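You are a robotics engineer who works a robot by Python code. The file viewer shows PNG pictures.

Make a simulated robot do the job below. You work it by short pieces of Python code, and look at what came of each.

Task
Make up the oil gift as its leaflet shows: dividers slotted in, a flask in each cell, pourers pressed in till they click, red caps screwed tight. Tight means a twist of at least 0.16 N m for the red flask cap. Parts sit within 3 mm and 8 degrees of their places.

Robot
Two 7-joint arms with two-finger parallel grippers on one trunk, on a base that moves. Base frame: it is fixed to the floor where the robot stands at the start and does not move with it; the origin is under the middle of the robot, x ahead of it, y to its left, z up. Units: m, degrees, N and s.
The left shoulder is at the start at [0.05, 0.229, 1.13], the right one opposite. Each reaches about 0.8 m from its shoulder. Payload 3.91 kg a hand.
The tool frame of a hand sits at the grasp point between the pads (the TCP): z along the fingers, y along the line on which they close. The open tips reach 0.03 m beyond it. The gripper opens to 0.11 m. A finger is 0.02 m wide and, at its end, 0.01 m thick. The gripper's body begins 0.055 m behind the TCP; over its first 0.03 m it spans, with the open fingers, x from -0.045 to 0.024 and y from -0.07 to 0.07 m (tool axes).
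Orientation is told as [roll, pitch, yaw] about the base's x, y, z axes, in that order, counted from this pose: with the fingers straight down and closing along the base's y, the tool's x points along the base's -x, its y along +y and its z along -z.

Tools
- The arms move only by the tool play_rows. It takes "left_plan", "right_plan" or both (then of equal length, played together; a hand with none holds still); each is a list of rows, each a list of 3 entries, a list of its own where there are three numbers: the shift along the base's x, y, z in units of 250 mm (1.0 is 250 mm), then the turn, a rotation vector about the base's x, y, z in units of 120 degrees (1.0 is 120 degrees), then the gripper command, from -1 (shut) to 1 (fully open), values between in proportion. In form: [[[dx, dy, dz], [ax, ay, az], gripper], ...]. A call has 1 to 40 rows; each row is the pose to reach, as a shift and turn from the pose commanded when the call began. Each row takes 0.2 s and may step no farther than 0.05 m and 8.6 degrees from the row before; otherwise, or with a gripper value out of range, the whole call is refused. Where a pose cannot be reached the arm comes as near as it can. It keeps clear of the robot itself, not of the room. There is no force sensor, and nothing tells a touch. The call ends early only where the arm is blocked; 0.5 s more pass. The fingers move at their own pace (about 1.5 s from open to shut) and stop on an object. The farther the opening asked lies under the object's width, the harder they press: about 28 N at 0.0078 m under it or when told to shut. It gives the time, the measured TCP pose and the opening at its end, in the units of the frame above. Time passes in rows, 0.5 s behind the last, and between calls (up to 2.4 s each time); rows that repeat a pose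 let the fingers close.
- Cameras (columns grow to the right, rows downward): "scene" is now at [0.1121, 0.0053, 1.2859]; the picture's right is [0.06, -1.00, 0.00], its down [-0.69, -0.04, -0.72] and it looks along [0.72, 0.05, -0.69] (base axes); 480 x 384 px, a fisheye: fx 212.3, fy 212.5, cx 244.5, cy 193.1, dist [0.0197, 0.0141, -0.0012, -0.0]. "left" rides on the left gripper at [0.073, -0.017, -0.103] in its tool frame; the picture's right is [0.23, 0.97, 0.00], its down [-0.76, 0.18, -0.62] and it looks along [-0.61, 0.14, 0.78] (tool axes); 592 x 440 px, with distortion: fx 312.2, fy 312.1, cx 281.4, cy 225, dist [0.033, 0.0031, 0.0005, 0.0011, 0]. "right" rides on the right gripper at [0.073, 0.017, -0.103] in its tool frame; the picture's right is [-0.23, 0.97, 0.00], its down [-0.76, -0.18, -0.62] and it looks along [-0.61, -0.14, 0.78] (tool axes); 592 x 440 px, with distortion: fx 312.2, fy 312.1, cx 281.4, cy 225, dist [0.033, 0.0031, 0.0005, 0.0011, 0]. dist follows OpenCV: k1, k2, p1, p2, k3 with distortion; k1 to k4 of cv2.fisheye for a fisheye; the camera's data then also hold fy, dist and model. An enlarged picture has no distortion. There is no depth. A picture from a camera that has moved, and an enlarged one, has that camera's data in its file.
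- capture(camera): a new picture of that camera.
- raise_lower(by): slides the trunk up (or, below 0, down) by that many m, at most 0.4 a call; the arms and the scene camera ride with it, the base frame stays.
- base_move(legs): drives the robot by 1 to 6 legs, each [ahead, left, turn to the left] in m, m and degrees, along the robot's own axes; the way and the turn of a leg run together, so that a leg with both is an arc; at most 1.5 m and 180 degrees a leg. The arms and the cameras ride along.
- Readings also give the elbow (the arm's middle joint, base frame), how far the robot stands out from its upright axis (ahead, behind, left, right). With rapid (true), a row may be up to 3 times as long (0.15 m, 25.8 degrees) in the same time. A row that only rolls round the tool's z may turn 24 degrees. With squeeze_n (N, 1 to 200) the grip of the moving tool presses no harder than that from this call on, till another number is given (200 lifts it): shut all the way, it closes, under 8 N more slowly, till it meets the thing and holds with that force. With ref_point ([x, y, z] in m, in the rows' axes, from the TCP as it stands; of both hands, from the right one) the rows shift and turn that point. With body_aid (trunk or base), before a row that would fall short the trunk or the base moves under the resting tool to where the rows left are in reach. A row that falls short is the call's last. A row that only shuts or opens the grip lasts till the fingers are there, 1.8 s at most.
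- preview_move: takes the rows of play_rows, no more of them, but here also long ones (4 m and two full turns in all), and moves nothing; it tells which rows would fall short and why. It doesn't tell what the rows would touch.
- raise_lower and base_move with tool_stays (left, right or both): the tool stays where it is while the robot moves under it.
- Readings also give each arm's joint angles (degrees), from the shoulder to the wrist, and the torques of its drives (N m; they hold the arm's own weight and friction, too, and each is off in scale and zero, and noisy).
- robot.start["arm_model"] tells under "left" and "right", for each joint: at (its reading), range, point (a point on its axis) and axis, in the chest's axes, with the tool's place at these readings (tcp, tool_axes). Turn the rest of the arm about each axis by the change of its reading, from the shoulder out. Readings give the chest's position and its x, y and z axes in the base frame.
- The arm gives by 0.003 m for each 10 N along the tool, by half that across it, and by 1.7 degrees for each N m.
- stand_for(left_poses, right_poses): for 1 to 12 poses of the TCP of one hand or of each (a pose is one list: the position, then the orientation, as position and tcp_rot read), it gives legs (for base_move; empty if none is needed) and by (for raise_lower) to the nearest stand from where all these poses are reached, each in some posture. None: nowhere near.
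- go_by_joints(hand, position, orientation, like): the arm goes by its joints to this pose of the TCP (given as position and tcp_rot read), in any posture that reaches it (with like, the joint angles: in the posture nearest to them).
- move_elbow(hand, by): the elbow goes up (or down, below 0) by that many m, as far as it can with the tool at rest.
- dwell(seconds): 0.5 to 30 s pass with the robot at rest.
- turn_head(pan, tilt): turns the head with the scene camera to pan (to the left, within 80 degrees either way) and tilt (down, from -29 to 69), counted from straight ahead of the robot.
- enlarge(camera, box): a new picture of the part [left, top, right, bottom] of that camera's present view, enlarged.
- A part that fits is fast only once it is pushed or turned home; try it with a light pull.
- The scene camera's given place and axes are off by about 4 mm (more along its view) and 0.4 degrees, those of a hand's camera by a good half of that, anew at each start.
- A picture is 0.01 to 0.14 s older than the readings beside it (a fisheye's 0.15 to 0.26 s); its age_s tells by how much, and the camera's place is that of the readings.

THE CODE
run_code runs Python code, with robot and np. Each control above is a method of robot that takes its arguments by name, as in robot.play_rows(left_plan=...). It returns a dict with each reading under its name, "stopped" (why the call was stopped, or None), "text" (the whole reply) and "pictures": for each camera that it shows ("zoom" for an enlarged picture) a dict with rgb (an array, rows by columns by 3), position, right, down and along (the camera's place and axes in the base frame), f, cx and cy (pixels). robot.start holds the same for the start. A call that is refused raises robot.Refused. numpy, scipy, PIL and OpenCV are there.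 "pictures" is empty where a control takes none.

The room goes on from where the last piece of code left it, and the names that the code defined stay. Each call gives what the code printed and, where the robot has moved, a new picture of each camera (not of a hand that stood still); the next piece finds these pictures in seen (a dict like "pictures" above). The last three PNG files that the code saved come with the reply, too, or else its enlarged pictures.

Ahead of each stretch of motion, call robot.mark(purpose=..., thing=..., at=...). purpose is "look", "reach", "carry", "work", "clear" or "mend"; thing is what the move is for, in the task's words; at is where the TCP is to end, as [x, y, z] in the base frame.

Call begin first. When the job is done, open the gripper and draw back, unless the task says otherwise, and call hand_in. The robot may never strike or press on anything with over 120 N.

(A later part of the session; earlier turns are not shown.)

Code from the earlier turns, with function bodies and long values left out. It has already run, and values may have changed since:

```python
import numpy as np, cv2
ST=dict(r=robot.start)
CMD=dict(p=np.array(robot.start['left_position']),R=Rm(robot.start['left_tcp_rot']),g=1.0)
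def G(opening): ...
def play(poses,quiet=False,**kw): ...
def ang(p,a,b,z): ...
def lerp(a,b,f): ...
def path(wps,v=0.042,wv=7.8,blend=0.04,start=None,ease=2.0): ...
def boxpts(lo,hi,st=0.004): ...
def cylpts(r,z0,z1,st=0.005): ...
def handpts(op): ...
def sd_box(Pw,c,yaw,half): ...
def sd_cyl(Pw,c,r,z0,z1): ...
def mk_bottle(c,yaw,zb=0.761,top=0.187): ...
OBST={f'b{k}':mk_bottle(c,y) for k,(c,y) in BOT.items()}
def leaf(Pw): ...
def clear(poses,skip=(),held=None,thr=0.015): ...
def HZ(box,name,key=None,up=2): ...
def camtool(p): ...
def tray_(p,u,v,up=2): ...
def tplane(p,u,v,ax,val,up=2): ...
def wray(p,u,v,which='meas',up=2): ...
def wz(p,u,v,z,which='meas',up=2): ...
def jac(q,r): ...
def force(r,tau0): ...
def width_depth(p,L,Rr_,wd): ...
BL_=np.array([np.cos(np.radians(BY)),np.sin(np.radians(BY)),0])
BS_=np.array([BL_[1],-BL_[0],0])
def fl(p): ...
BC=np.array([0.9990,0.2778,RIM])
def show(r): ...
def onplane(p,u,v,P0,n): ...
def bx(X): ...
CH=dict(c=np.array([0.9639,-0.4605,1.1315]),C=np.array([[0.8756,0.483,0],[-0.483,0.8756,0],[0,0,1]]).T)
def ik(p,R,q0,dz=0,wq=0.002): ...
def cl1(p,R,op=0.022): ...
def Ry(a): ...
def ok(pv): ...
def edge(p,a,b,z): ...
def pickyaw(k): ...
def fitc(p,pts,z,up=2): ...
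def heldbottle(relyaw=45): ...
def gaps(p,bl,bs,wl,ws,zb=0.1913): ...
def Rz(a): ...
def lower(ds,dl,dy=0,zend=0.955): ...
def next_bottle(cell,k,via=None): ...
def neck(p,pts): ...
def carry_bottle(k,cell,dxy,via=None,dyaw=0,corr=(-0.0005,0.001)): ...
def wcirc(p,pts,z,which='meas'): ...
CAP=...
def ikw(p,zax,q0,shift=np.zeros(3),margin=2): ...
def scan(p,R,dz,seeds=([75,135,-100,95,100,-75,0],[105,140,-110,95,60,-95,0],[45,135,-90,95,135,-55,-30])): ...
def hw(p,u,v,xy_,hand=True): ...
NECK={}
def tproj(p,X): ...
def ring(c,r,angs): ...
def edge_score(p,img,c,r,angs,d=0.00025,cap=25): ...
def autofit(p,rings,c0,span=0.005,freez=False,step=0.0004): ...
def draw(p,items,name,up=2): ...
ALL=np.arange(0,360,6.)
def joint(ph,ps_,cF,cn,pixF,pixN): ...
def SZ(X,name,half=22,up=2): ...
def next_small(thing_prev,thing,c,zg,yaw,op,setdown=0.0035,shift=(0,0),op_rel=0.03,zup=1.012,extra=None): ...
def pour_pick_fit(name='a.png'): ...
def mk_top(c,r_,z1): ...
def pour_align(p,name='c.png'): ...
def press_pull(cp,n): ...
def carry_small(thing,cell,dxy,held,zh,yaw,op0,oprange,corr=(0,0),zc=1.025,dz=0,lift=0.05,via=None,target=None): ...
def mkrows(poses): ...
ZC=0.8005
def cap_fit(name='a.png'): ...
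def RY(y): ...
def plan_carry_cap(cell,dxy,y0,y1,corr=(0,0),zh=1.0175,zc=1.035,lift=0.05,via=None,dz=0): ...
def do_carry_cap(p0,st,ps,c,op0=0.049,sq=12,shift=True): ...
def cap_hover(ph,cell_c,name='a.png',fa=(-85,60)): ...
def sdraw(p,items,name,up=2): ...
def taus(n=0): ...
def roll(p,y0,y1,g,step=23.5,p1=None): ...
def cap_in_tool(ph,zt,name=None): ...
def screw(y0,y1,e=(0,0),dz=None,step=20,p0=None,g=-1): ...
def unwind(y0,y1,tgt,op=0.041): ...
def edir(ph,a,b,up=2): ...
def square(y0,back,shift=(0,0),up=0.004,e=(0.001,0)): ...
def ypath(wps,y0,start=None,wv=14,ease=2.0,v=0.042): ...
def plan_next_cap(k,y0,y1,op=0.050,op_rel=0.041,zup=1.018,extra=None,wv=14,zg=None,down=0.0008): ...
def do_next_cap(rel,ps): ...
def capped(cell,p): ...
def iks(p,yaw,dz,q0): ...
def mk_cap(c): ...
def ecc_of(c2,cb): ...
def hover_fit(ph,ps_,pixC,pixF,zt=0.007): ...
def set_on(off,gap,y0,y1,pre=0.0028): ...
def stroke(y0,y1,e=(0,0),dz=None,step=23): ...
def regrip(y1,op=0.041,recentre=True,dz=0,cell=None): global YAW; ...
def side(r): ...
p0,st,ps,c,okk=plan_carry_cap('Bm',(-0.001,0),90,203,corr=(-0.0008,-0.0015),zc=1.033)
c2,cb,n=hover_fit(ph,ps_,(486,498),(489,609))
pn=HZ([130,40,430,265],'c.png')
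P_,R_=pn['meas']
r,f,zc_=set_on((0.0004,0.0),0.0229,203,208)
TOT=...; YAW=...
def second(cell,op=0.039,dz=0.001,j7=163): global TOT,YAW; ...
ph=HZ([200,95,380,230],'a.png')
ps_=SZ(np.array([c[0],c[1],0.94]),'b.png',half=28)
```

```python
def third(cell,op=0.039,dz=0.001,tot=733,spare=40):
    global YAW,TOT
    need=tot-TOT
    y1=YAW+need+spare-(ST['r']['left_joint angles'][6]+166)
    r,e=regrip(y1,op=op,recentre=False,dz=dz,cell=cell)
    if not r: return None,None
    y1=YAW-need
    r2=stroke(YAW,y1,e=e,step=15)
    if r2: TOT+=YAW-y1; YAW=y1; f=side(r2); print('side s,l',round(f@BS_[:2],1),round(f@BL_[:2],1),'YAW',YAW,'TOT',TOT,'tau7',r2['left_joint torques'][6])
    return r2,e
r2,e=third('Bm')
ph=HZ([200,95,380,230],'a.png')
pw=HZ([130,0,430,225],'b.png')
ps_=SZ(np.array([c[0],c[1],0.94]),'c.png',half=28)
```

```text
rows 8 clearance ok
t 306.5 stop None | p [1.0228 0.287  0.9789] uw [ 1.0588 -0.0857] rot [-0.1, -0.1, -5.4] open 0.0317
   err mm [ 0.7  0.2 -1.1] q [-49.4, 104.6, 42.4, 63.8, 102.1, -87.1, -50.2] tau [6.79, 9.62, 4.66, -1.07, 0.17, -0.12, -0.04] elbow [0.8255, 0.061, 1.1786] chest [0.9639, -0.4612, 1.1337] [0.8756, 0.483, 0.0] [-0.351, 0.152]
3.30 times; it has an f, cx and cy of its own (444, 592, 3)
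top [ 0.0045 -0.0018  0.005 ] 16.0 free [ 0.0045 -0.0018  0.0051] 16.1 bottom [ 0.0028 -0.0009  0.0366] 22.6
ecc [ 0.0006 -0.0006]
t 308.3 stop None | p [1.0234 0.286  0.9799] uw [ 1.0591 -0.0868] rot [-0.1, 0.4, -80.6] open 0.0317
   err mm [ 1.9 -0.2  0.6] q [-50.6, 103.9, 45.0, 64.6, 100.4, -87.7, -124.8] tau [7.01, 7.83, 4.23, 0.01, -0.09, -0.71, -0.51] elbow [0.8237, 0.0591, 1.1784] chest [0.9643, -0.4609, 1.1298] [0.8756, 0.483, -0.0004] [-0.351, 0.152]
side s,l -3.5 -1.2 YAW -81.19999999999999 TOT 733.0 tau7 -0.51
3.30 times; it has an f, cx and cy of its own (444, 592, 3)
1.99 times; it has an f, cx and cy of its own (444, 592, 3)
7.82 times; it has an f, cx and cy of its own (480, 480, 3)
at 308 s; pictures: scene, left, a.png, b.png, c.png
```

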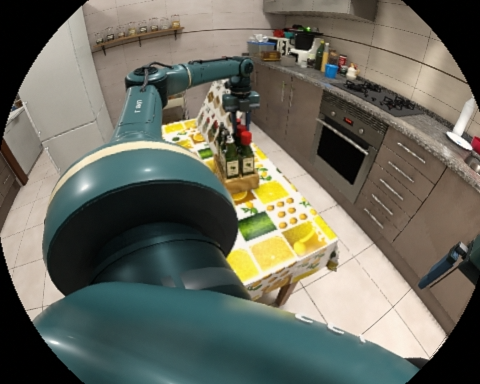

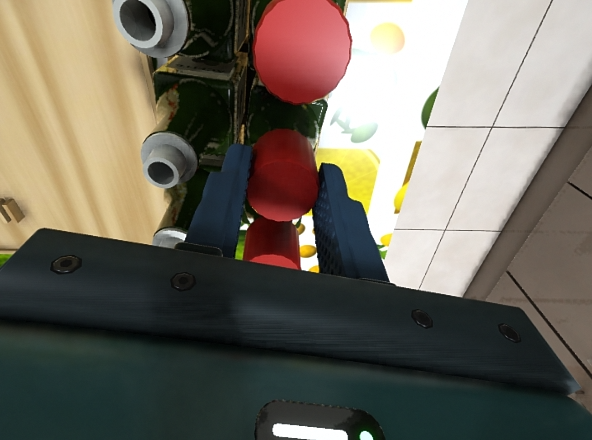

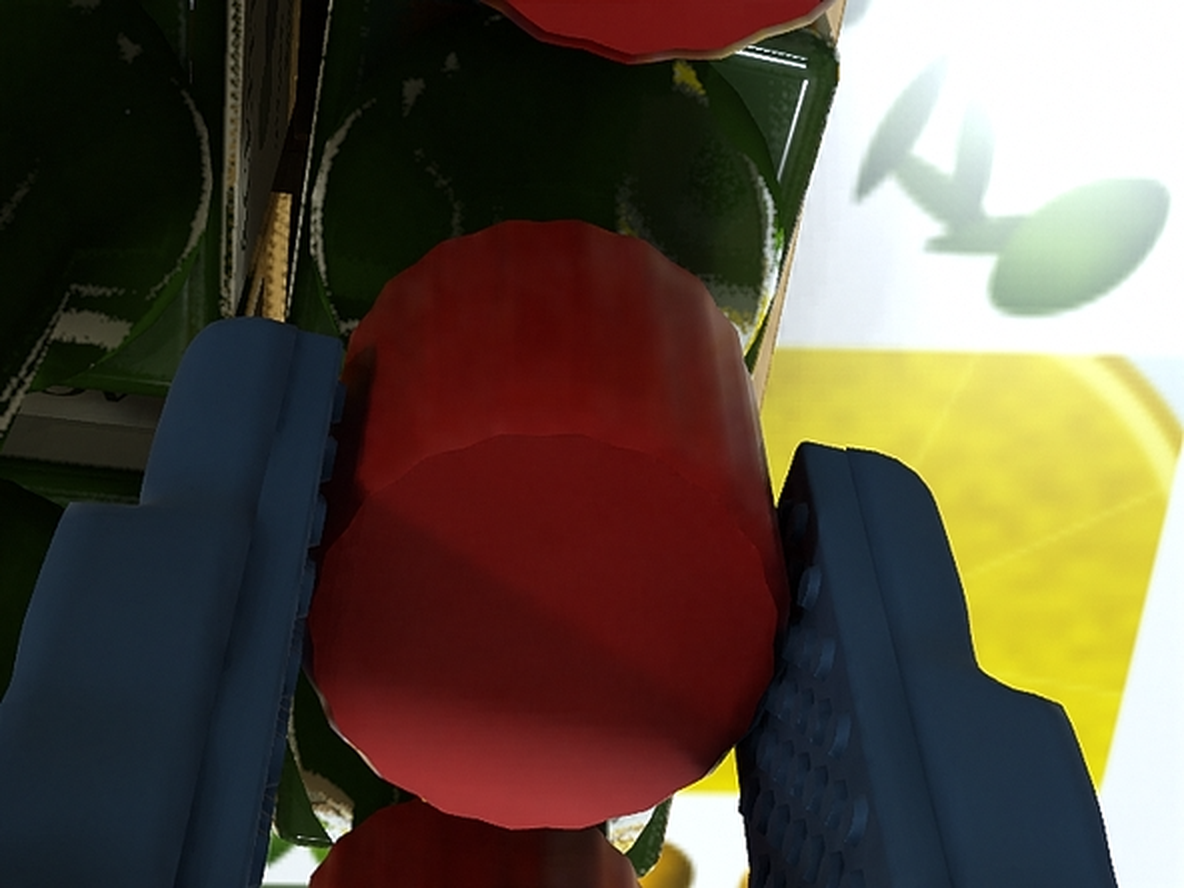

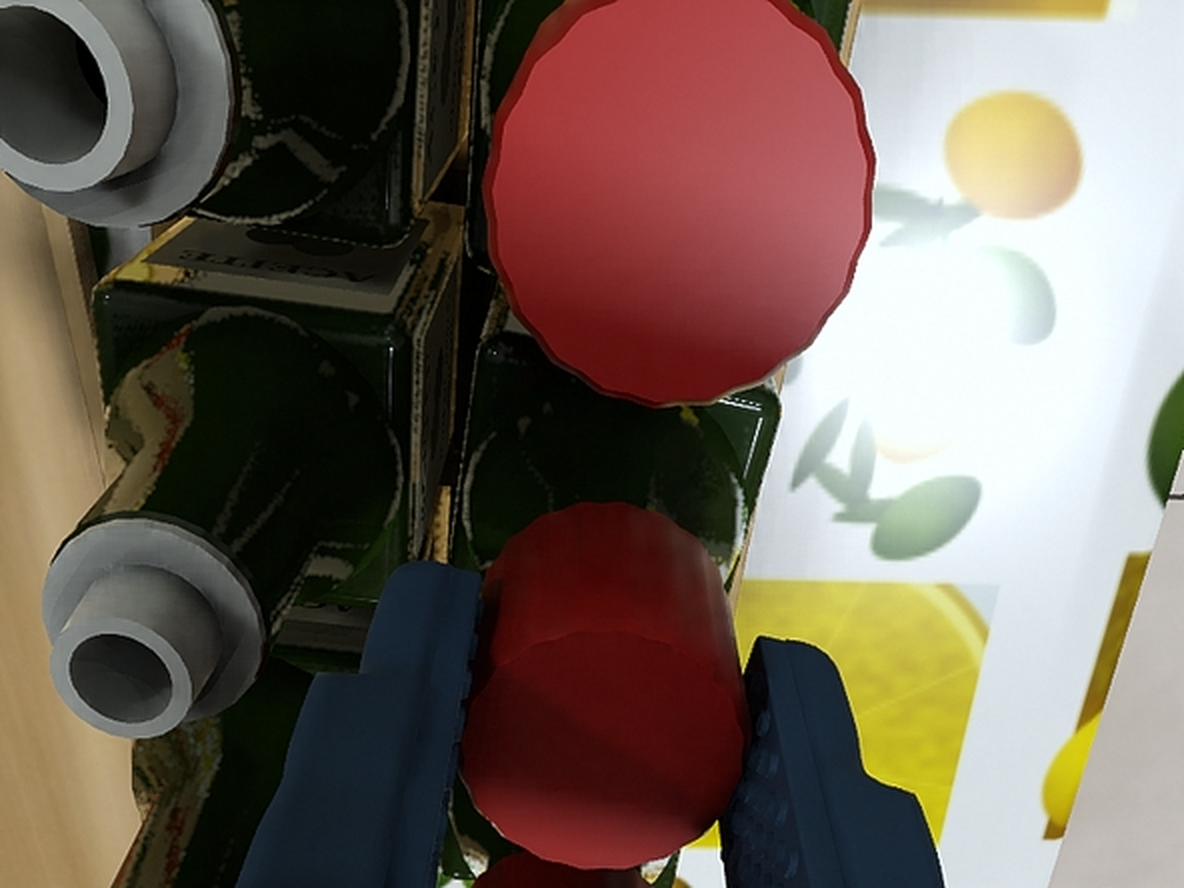

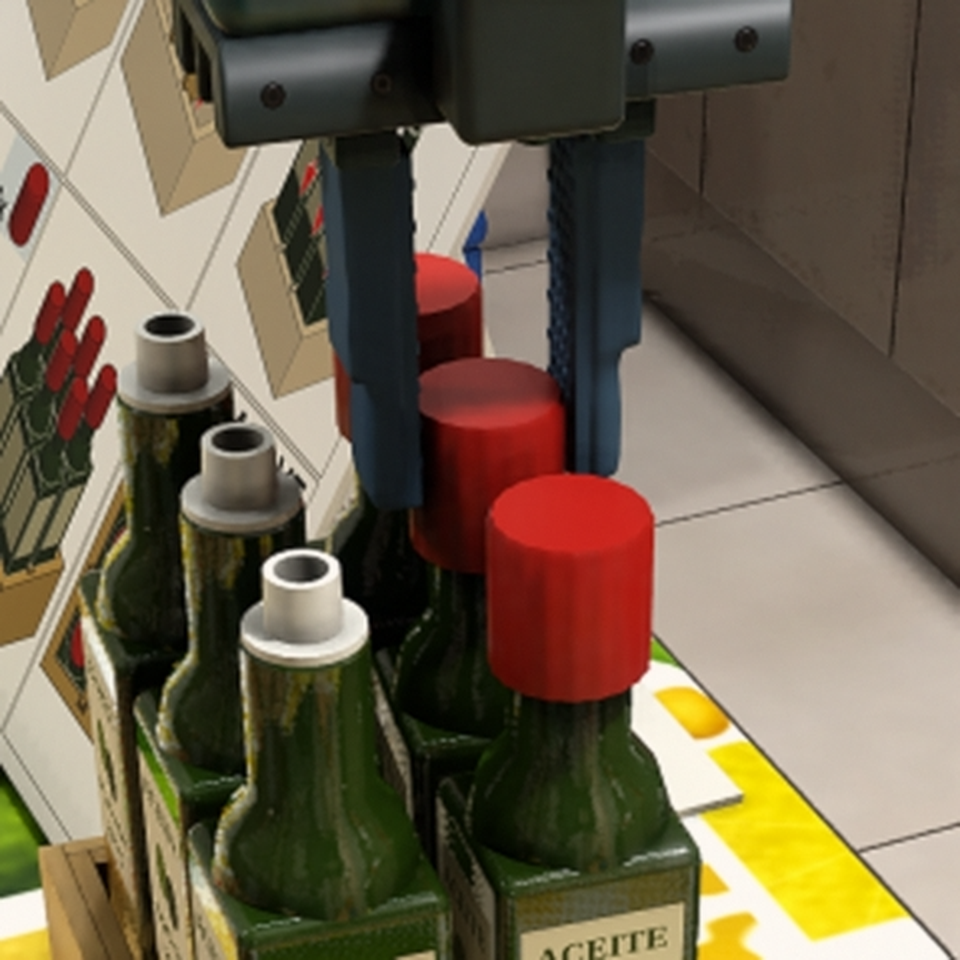

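```python
tw=[edir(ph,(331,0),(288,318)),edir(ph,(836,85),(765,335)),edir(ph,(806,85),(781,180)),edir(ph,(745,47),(806,62))]
print(tw,'box',edir(pw,(862,0),(733,620)), 'axis',bx(CMD['p']+CMD['R']@np.array([0.0003,0,0])))
back=-np.median(tw)+0.8; print(back)
if 3<back<8.5:
    robot.mark(purpose='work',thing='red cap',at=fl(CMD['p']))
    r=play(square(YAW,back,shift=(0.0012,0.0),e=(0.0003,0))); YAW+=back
    print('side',side(r).round(1))
    pw=HZ([130,0,430,225],'a.png')
    ps_=SZ(np.array([c[0],c[1],0.92]),'b.png',half=32)
```

```text
[-4.3, -4.0, -3.4, -6.1] box 0.1 axis [0.024  0.0024 0.9793]
4.95
t 309.4 stop None | p [1.0233 0.2863 0.9798] uw [ 1.0591 -0.0865] rot [-0.2, 0.1, -76.2] open 0.0316
   err mm [ 0.6 -0.2  0.5] q [-50.8, 104.4, 44.6, 64.0, 101.0, -87.7, -120.6] tau [7.19, 9.57, 4.79, -1.02, 0.14, 0.17, -0.02] elbow [0.8224, 0.0604, 1.179] chest [0.9639, -0.461, 1.13] [0.8756, 0.4831, 0.0] [-0.351, 0.152]
side [1.1 0.3]
1.99 times; it has an f, cx and cy of its own (444, 592, 3)
6.90 times; it has an f, cx and cy of its own (480, 480, 3)
at 309 s; pictures: scene, left, a.png, b.png
```

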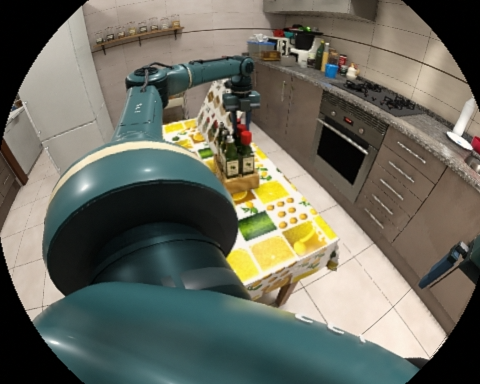

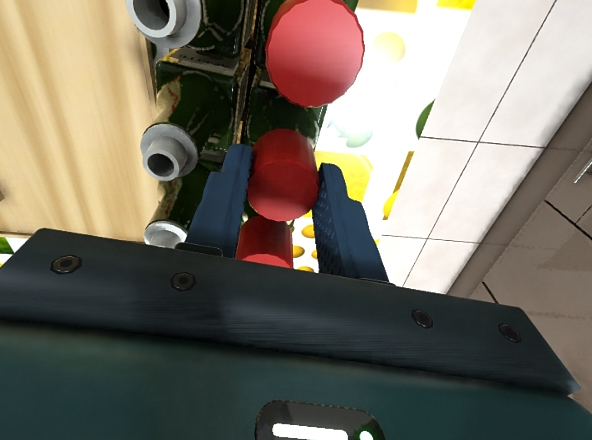

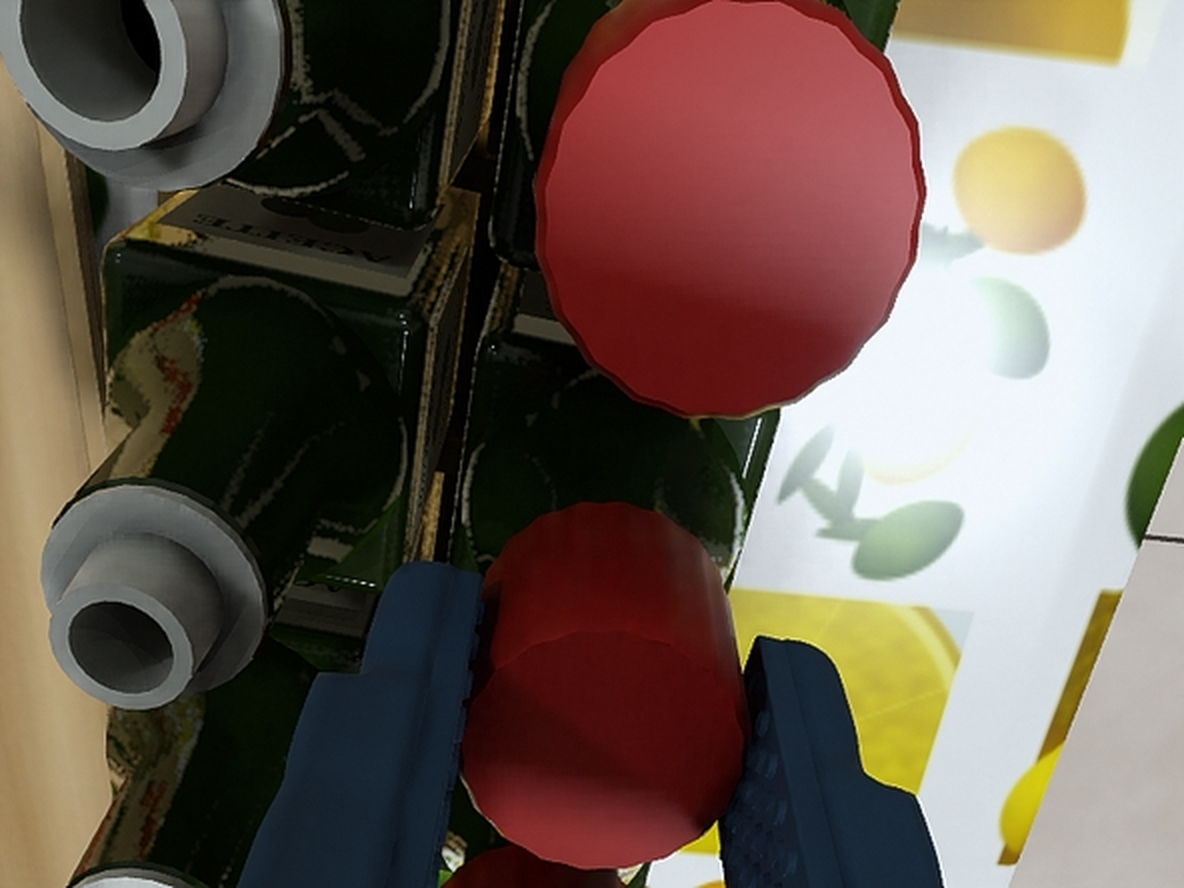

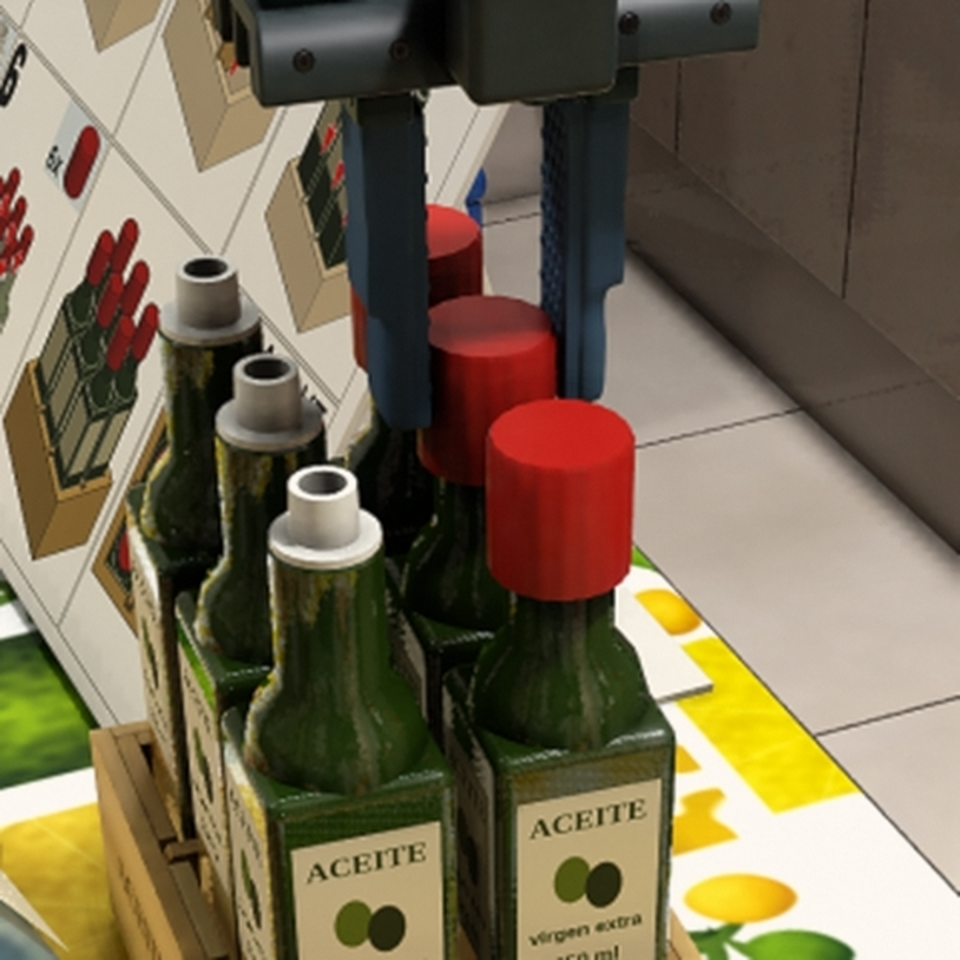

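```python
capped('Bm',CMD['p']); OBST.pop('capD')
DZ=0.09
up=np.array([0,0,DZ])
for k,cell in (('D','Ff'),('B','Fm'),('A','Fn')):
    cc=np.r_[CAP[k][:2],ZC]+up; nn=np.r_[NECK[cell][:2],1.033]+up
    seq=[(CMD['p']+[0,0,0.05],CMD['R'],0),(np.r_[BC[:2]-0.125*BS_[:2],1.05],RY(0),0),(cc+[0,0,0.06],RY(70),0),(cc,RY(70),0),(cc+[0,0,0.06],RY(70),0),(np.r_[BC[:2]-0.125*BS_[:2],1.033+DZ],RY(160),0),(nn,RY(195),0),(nn-[0,0,0.055],RY(195),0)]
    print(k,cell,robot.preview_move(left_plan=mkrows(seq))['text'])
rel,ps,okk=plan_next_cap('D',YAW,70,op_rel=0.039,wv=7.8,zg=ZC+DZ)
print(okk)
```

```text
D Ff every row is in reach
B Fm every row is in reach
A Fn every row is in reach
rows 23 clearance {('fing', 'topBm'): (0.0142, 1)}
every row is in reach
True
at 309 s; pictures: scene
```

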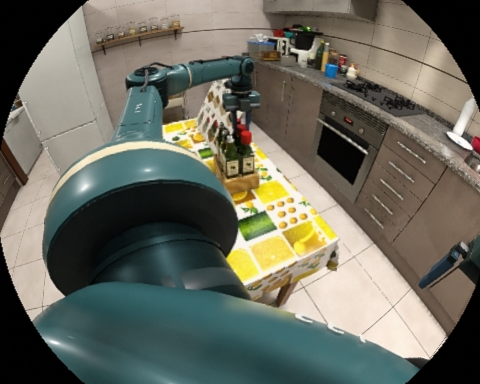

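```python
rel,ps,okk=plan_next_cap('D',YAW,70,op_rel=0.039,wv=7.8,zg=ZC+DZ+0.035)
if okk:
    robot.mark(purpose='clear',thing='red cap',at=fl(rel[-1][0])); r=play(rel,quiet=True)
    robot.mark(purpose='reach',thing='red cap',at=fl(np.r_[CAP['D'][:2],ZC])); r=play(ps); YAW=70
    if not r['stopped']:
        cp=CMD['p'].copy(); cR=CMD['R'].copy(); z0=r['chest position'][2]
        r=robot.raise_lower(by=-DZ); ST['r']=r; CMD.update(p=cp-[0,0,DZ]); show(r)
        print('chest moved',r['chest position'][2]-z0)
ph=HZ([200,60,380,195],'a.png')
ps_=SZ(np.array([BC[0],BC[1],0.89]),'b.png',half=40)
c2,cb=cap_in_tool(ph,r['left_position'][2]-0.7925,'a.png')
```

```text
rows 23 clearance {('fing', 'topBm'): (0.0142, 1)}
every row is in reach
t 316.2 stop None | p [0.8081 0.345  0.9247] uw [0.8776 0.0432] rot [0.1, 0.1, 70.1] open 0.0496
   err mm [-1.2  0.9 -0.8] q [-40.5, 92.0, 31.0, 39.3, 98.3, -85.2, -8.8] tau [3.57, 12.76, 3.46, -0.24, -0.01, -0.13, -0.12] elbow [0.7718, 0.0464, 1.1356] chest [0.9635, -0.4611, 1.132] [0.8756, 0.4831, 0.0002] [-0.351, 0.152]
t 317.8 stop None | p [0.8091 0.3442 0.8358] uw [0.8783 0.0421] rot [0.0, 0.1, 70.0] open 0.0496
   err mm [-0.2  0.1  0.3] q [-40.2, 91.8, 31.1, 39.5, 97.8, -85.4, -8.6] tau [2.65, 13.74, 2.9, -0.67, 0.15, 0.01, -0.12] elbow [0.7728, 0.0488, 1.0452] chest [0.9642, -0.4611, 1.0426] [0.8756, 0.483, 0.0001] [-0.263, 0.24]
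chest moved -0.08939999999999992
3.30 times; it has an f, cx and cy of its own (444, 592, 3)
5.24 times; it has an f, cx and cy of its own (480, 480, 3)
top [0.0009 0.0003 0.0433] 21.1 free [0.002  0.     0.0409] 23.3 bottom [0.0017 0.0001 0.0724] 23.5
at 318 s; pictures: scene, right, left, b.png, a.png
```

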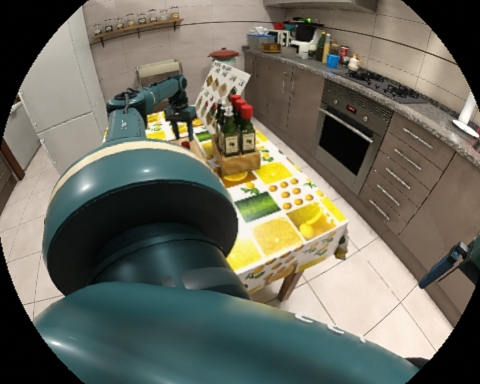

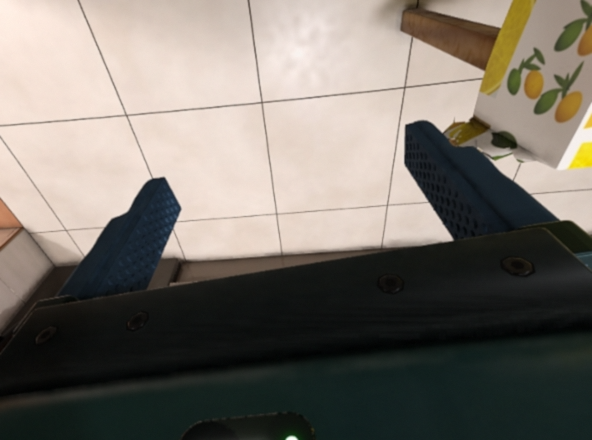

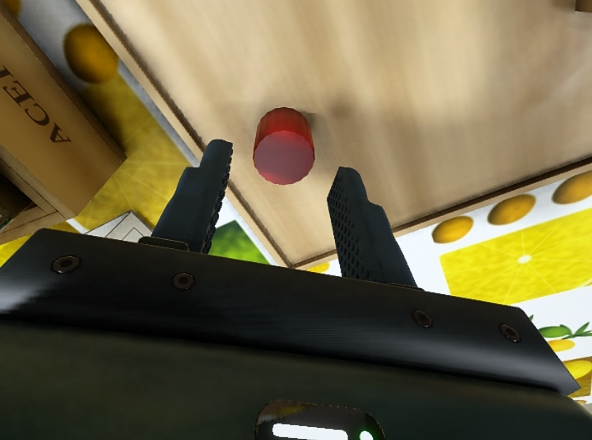

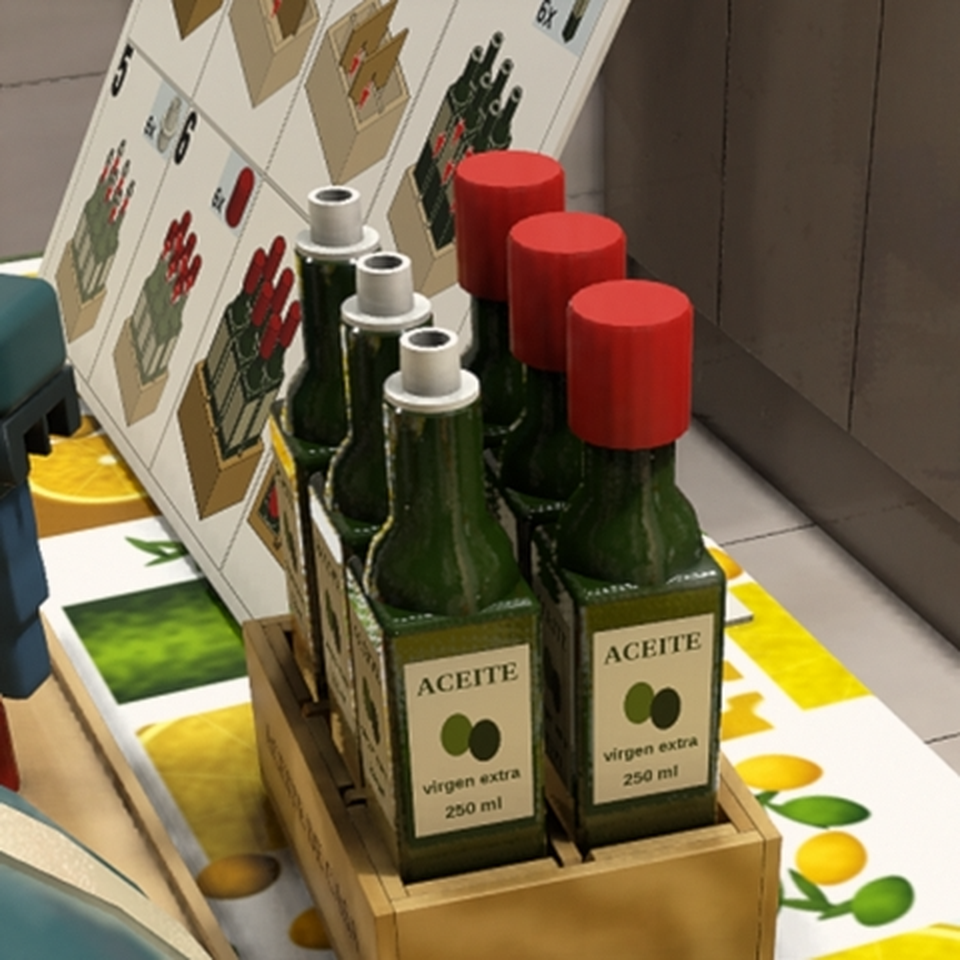

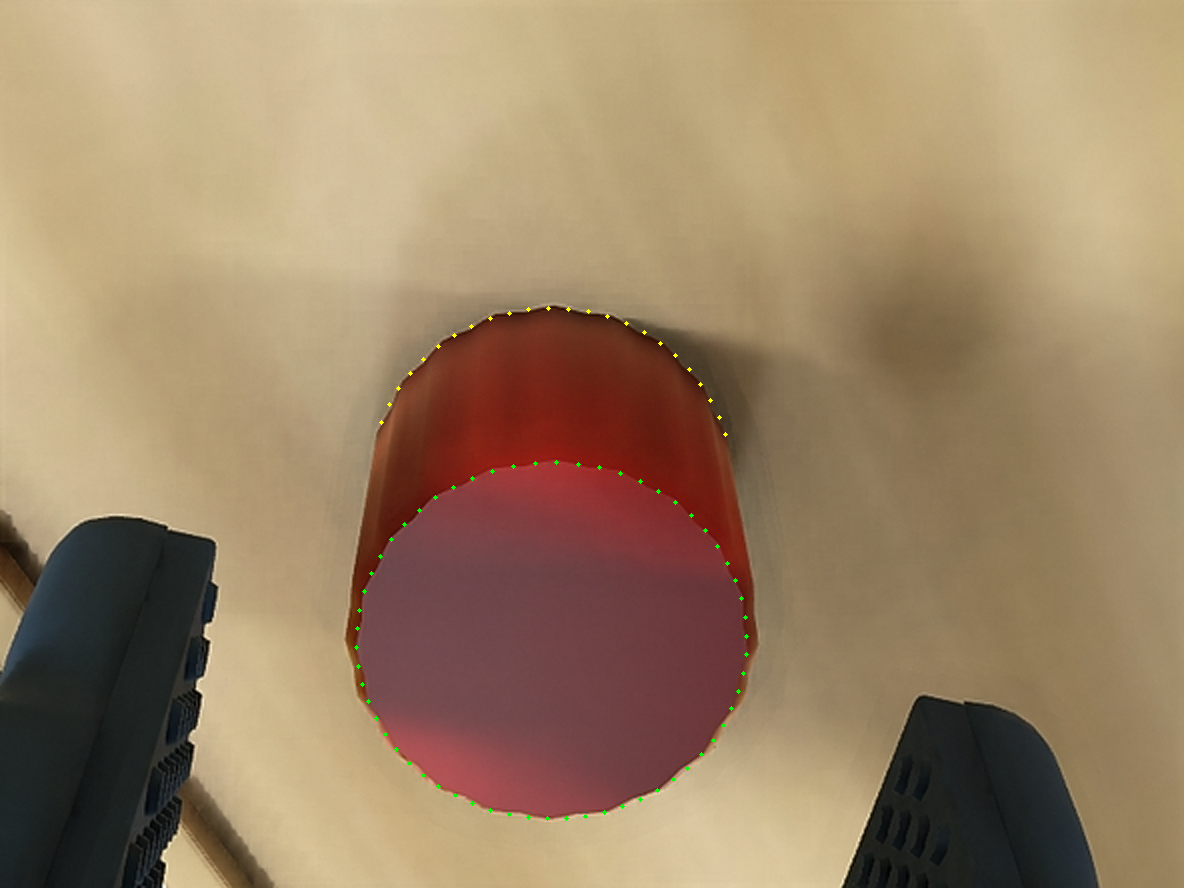

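```python
CH['c']=np.array(ST['r']['chest position'])
e=ecc_of(c2,cb); print(e)
p0,st,ps,c,okk=plan_carry_cap('Ff',e,70,210,corr=(-0.0008,-0.0015),zc=1.033,dz=-0.0345)
desc=path([(p0,CMD['R'],CMD['g'],0.018)],ease=1.0)
print(len(desc),p0)
if okk:
    robot.mark(purpose='reach',thing='red cap',at=fl(p0))
    r=play(desc+[st],squeeze_n=22)
    if not r['stopped'] and 0.028<r['left_opening']<0.034:
        robot.mark(purpose='carry',thing='red cap',at=fl([c[0],c[1],0.982])); r=play(ps); YAW=210
    ph=HZ([200,95,380,230],'a.png')
    ps_=SZ(np.array([c[0],c[1],0.975]),'b.png',half=22)
```

```text
[-0.0011  0.0009]
rows 23 clearance {('held', 'topFf'): (0.0113, 23)}
every row is in reach
3 [0.8089 0.3455 0.801 ]
t 319.7 stop None | p [0.8093 0.3457 0.7986] uw [0.879  0.0435] rot [0.1, 0.1, 70.0] open 0.0317
   err mm [ 0.4  0.2 -2.4] q [-52.7, 95.1, 25.9, 37.1, 113.7, -76.7, -11.3] tau [3.87, 9.91, 2.67, -1.71, 0.01, -0.13, -0.04] elbow [0.7826, 0.0524, 1.0469] chest [0.9642, -0.461, 1.0426] [0.8756, 0.483, 0.0] [-0.263, 0.24]
t 324.5 stop None | p [0.9586 0.3238 1.0181] uw [ 1.0114 -0.0289] rot [0.3, 0.2, -150.2] open 0.0317
   err mm [ 2.1 -0.8  0.6] q [-39.9, 111.9, 43.6, 39.9, 100.1, -103.7, 146.8] tau [7.37, 11.09, 3.14, -0.16, -0.01, -0.02, -0.12] elbow [0.8451, 0.0554, 1.1327] chest [0.9642, -0.461, 1.0426] [0.8756, 0.483, 0.0] [-0.263, 0.24]
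3.30 times; it has an f, cx and cy of its own (444, 592, 3)
8.43 times; it has an f, cx and cy of its own (480, 480, 3)
at 325 s; pictures: scene, left, a.png, b.png
```

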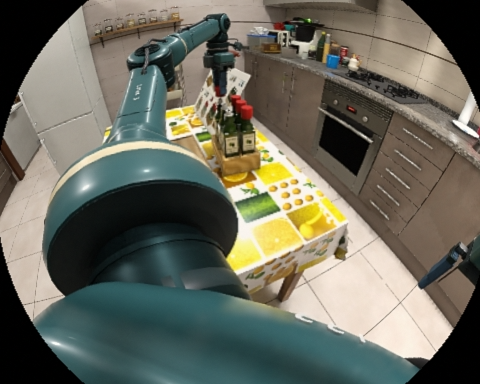

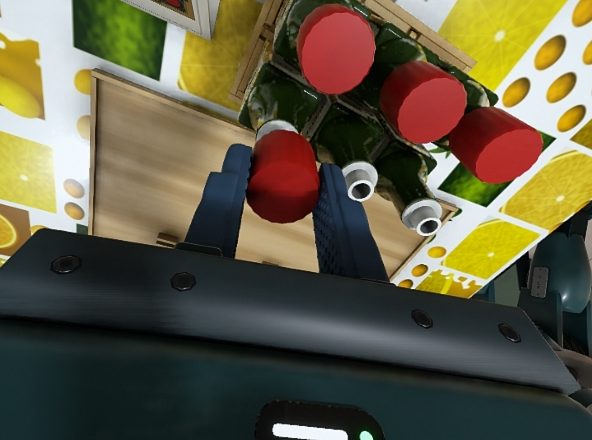

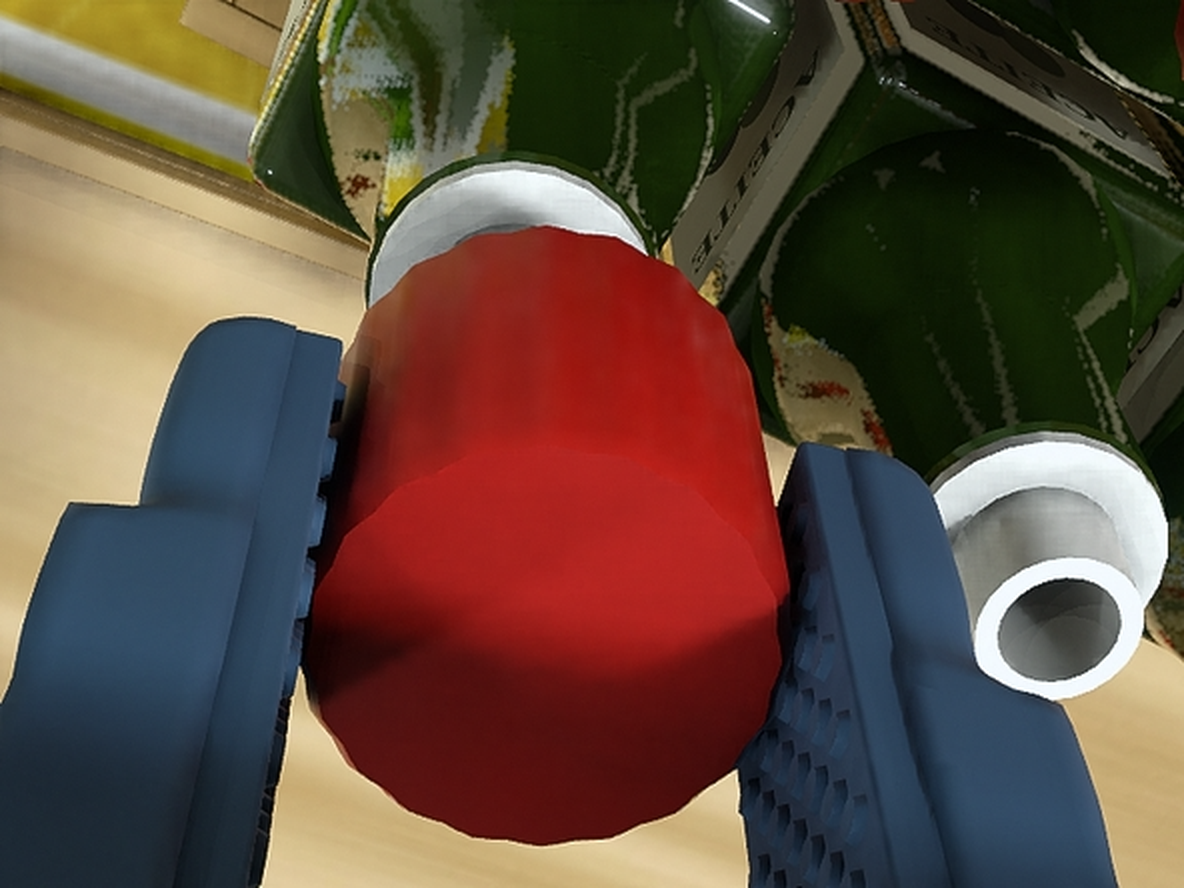

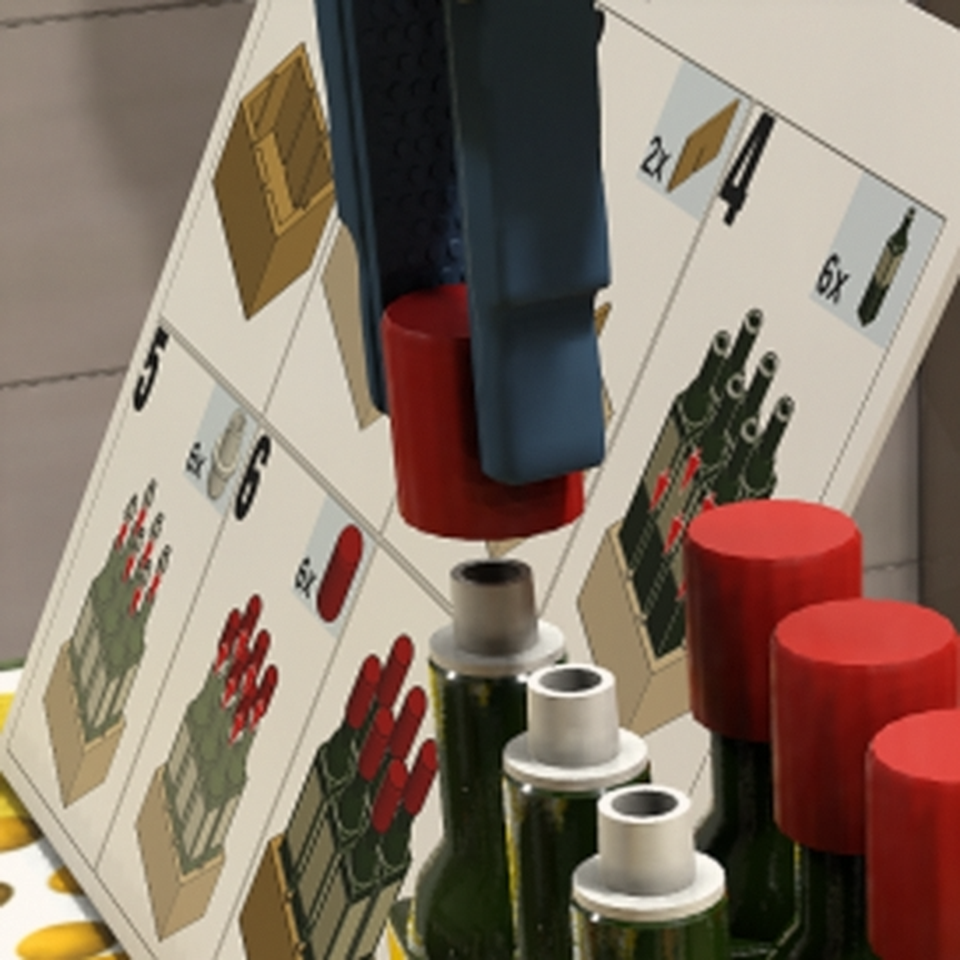

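```python
c2,cb,n=hover_fit(ph,ps_,(491,508),(497,644))
print('ecc',ecc_of(c2,cb), bx(CMD['p']+CMD['R']@np.r_[(n-cb)[:2],0]))
```

```text
top [ 0.0023 -0.0008  0.007 ] 19.4 free [ 0.003  -0.001   0.0057] 20.2 bottom [ 0.0026 -0.0008  0.0372] 24.8
flange [ 0.0006 -0.003   0.0651] 25.0 hand-cam offset mm [-2.  -2.2 27.9]
neck in tool [ 0.0023 -0.0033  0.0613] pixel residual [-3.  -0.8] offset mm [-0.3 -2.5 24.1] neck world [-0.025   0.0586  0.9568]
ecc [-0.0002 -0.0001] [-0.0294  0.0587  1.0175]
at 325 s; pictures: a.png, b.png
```

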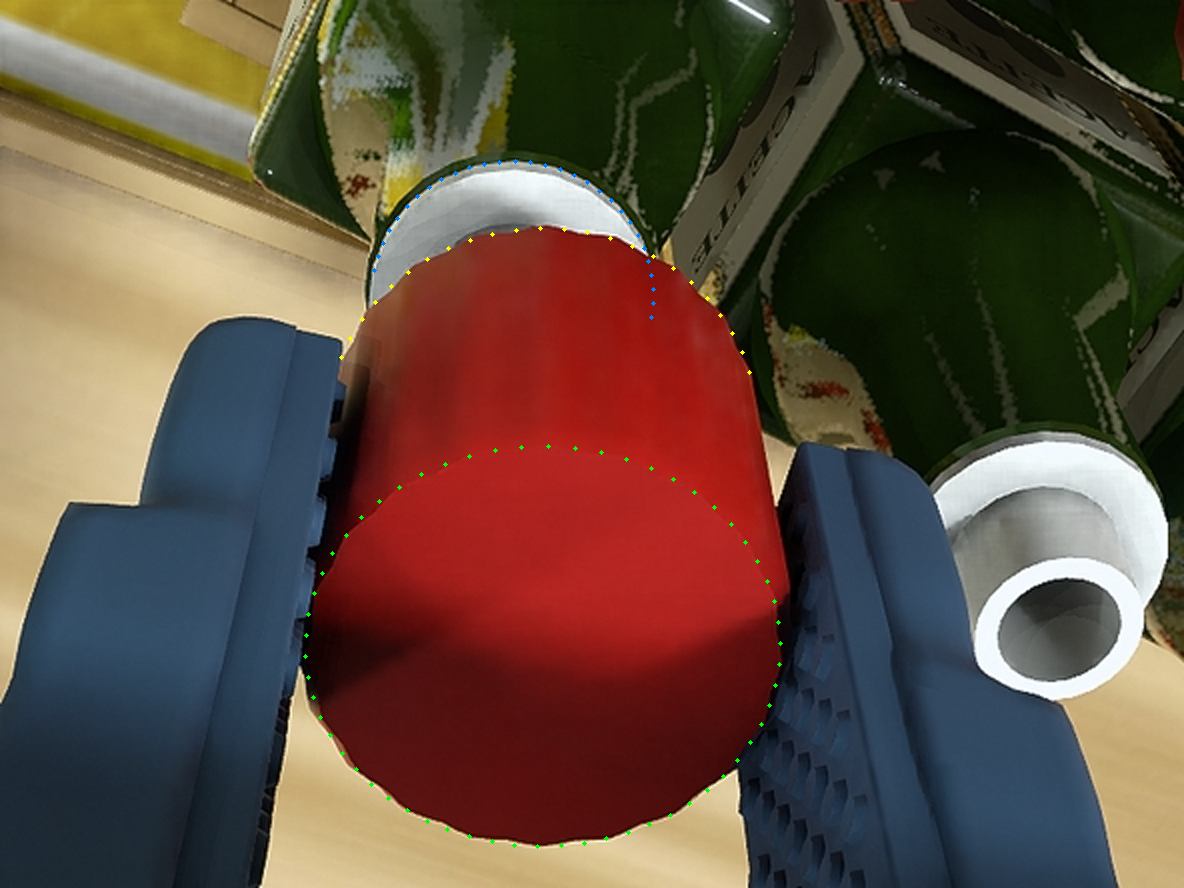

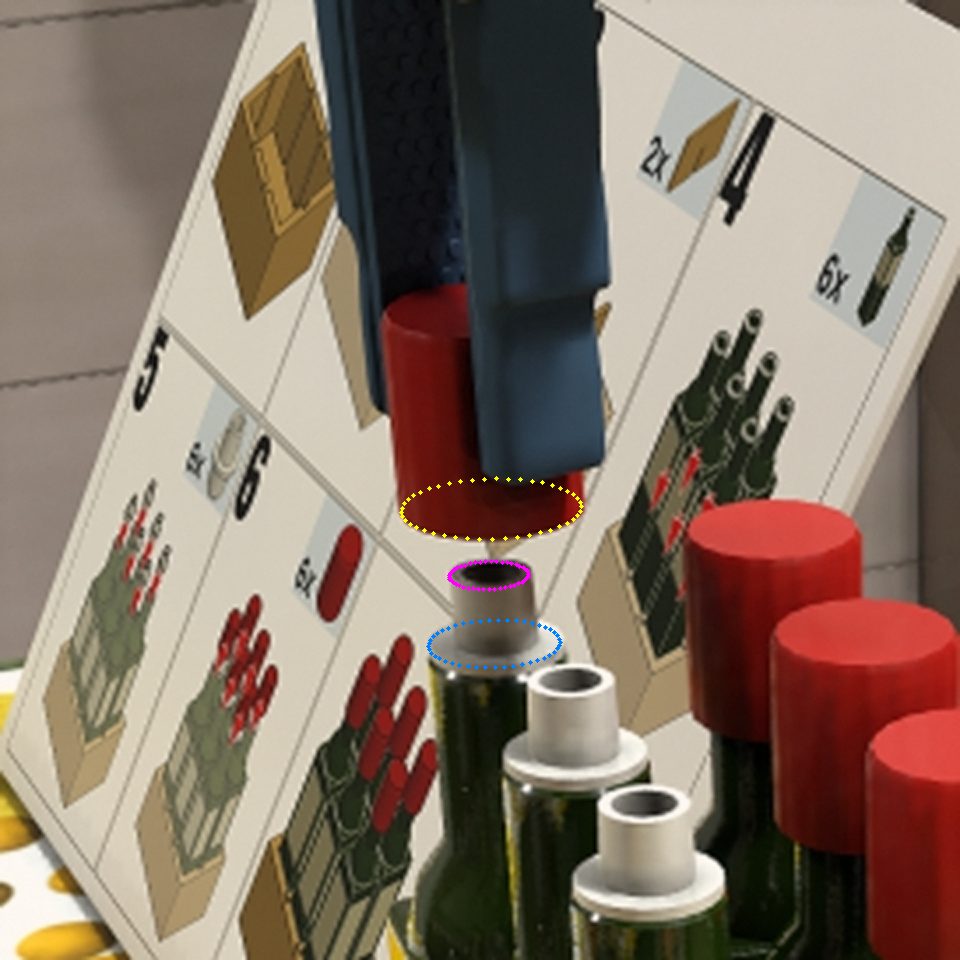

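```python
clear(screw(226,-104,p0=np.r_[(CMD['p']+CMD['R']@np.array([0,-0.0025,0]))[:2],0.979],g=G(0.039)),skip=('topFf','inFf'),thr=0.012)
r,f,zc_=set_on((0.0,-0.0025),0.0243,210,225); YAW=225; TOT=0
ps0=SZ(np.array([c[0],c[1],0.94]),'c.png',half=28)
if not r['stopped'] and -11<f[2]<-1.5:
    y1=YAW-(r['left_joint angles'][6]+166)
    r2=stroke(YAW,y1,e=(0.0,0),dz=-0.001)
    if r2: TOT+=YAW-y1; YAW=y1; print('side',side(r2).round(1))
print('YAW',YAW,TOT)
ph=HZ([200,95,380,230],'a.png')
ps_=SZ(np.array([c[0],c[1],0.94]),'b.png',half=28)
```

```text
rows 18 clearance {('fing', 'inBf'): (0.0109, 17), ('fing', 'topBf'): (0.0023, 17), ('fing', 'topFm'): (0.0099, 12)}
t 326.5 stop None | p [0.9562 0.3262 0.9828] uw [ 1.01   -0.0258] rot [-0.1, 0.2, -134.9] open 0.0317
   err mm [ 0.9 -0.6  2.5] q [-41.2, 108.9, 42.2, 43.9, 100.3, -99.5, 163.6] tau [5.1, 8.64, 2.16, -0.06, 0.04, 0.31, -0.01] elbow [0.8344, 0.0603, 1.12] chest [0.9642, -0.4616, 1.0427] [0.8756, 0.4831, 0.0004] [-0.263, 0.24]
expected contact z 0.9831 force [ 0.9  1.5 -7.2]
6.98 times; it has an f, cx and cy of its own (480, 480, 3)
t 330.1 stop None | p [0.9561 0.3275 0.9805] uw [ 1.0103 -0.0245] rot [0.0, 0.2, -104.5] open 0.0317
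   err mm [0.8 0.7 1.2] q [-43.6, 108.0, 46.5, 44.0, 98.1, -100.2, -165.8] tau [5.85, 9.31, 2.58, -0.74, -0.22, 0.24, -0.1] elbow [0.8312, 0.062, 1.1145] chest [0.9638, -0.4621, 1.0438] [0.8756, 0.483, 0.0002] [-0.263, 0.24]
side [-0.5  1.8]
YAW -104.60000000000002 329.6
3.30 times; it has an f, cx and cy of its own (444, 592, 3)
6.98 times; it has an f, cx and cy of its own (480, 480, 3)
at 330 s; pictures: scene, left, c.png, a.png, b.png
```

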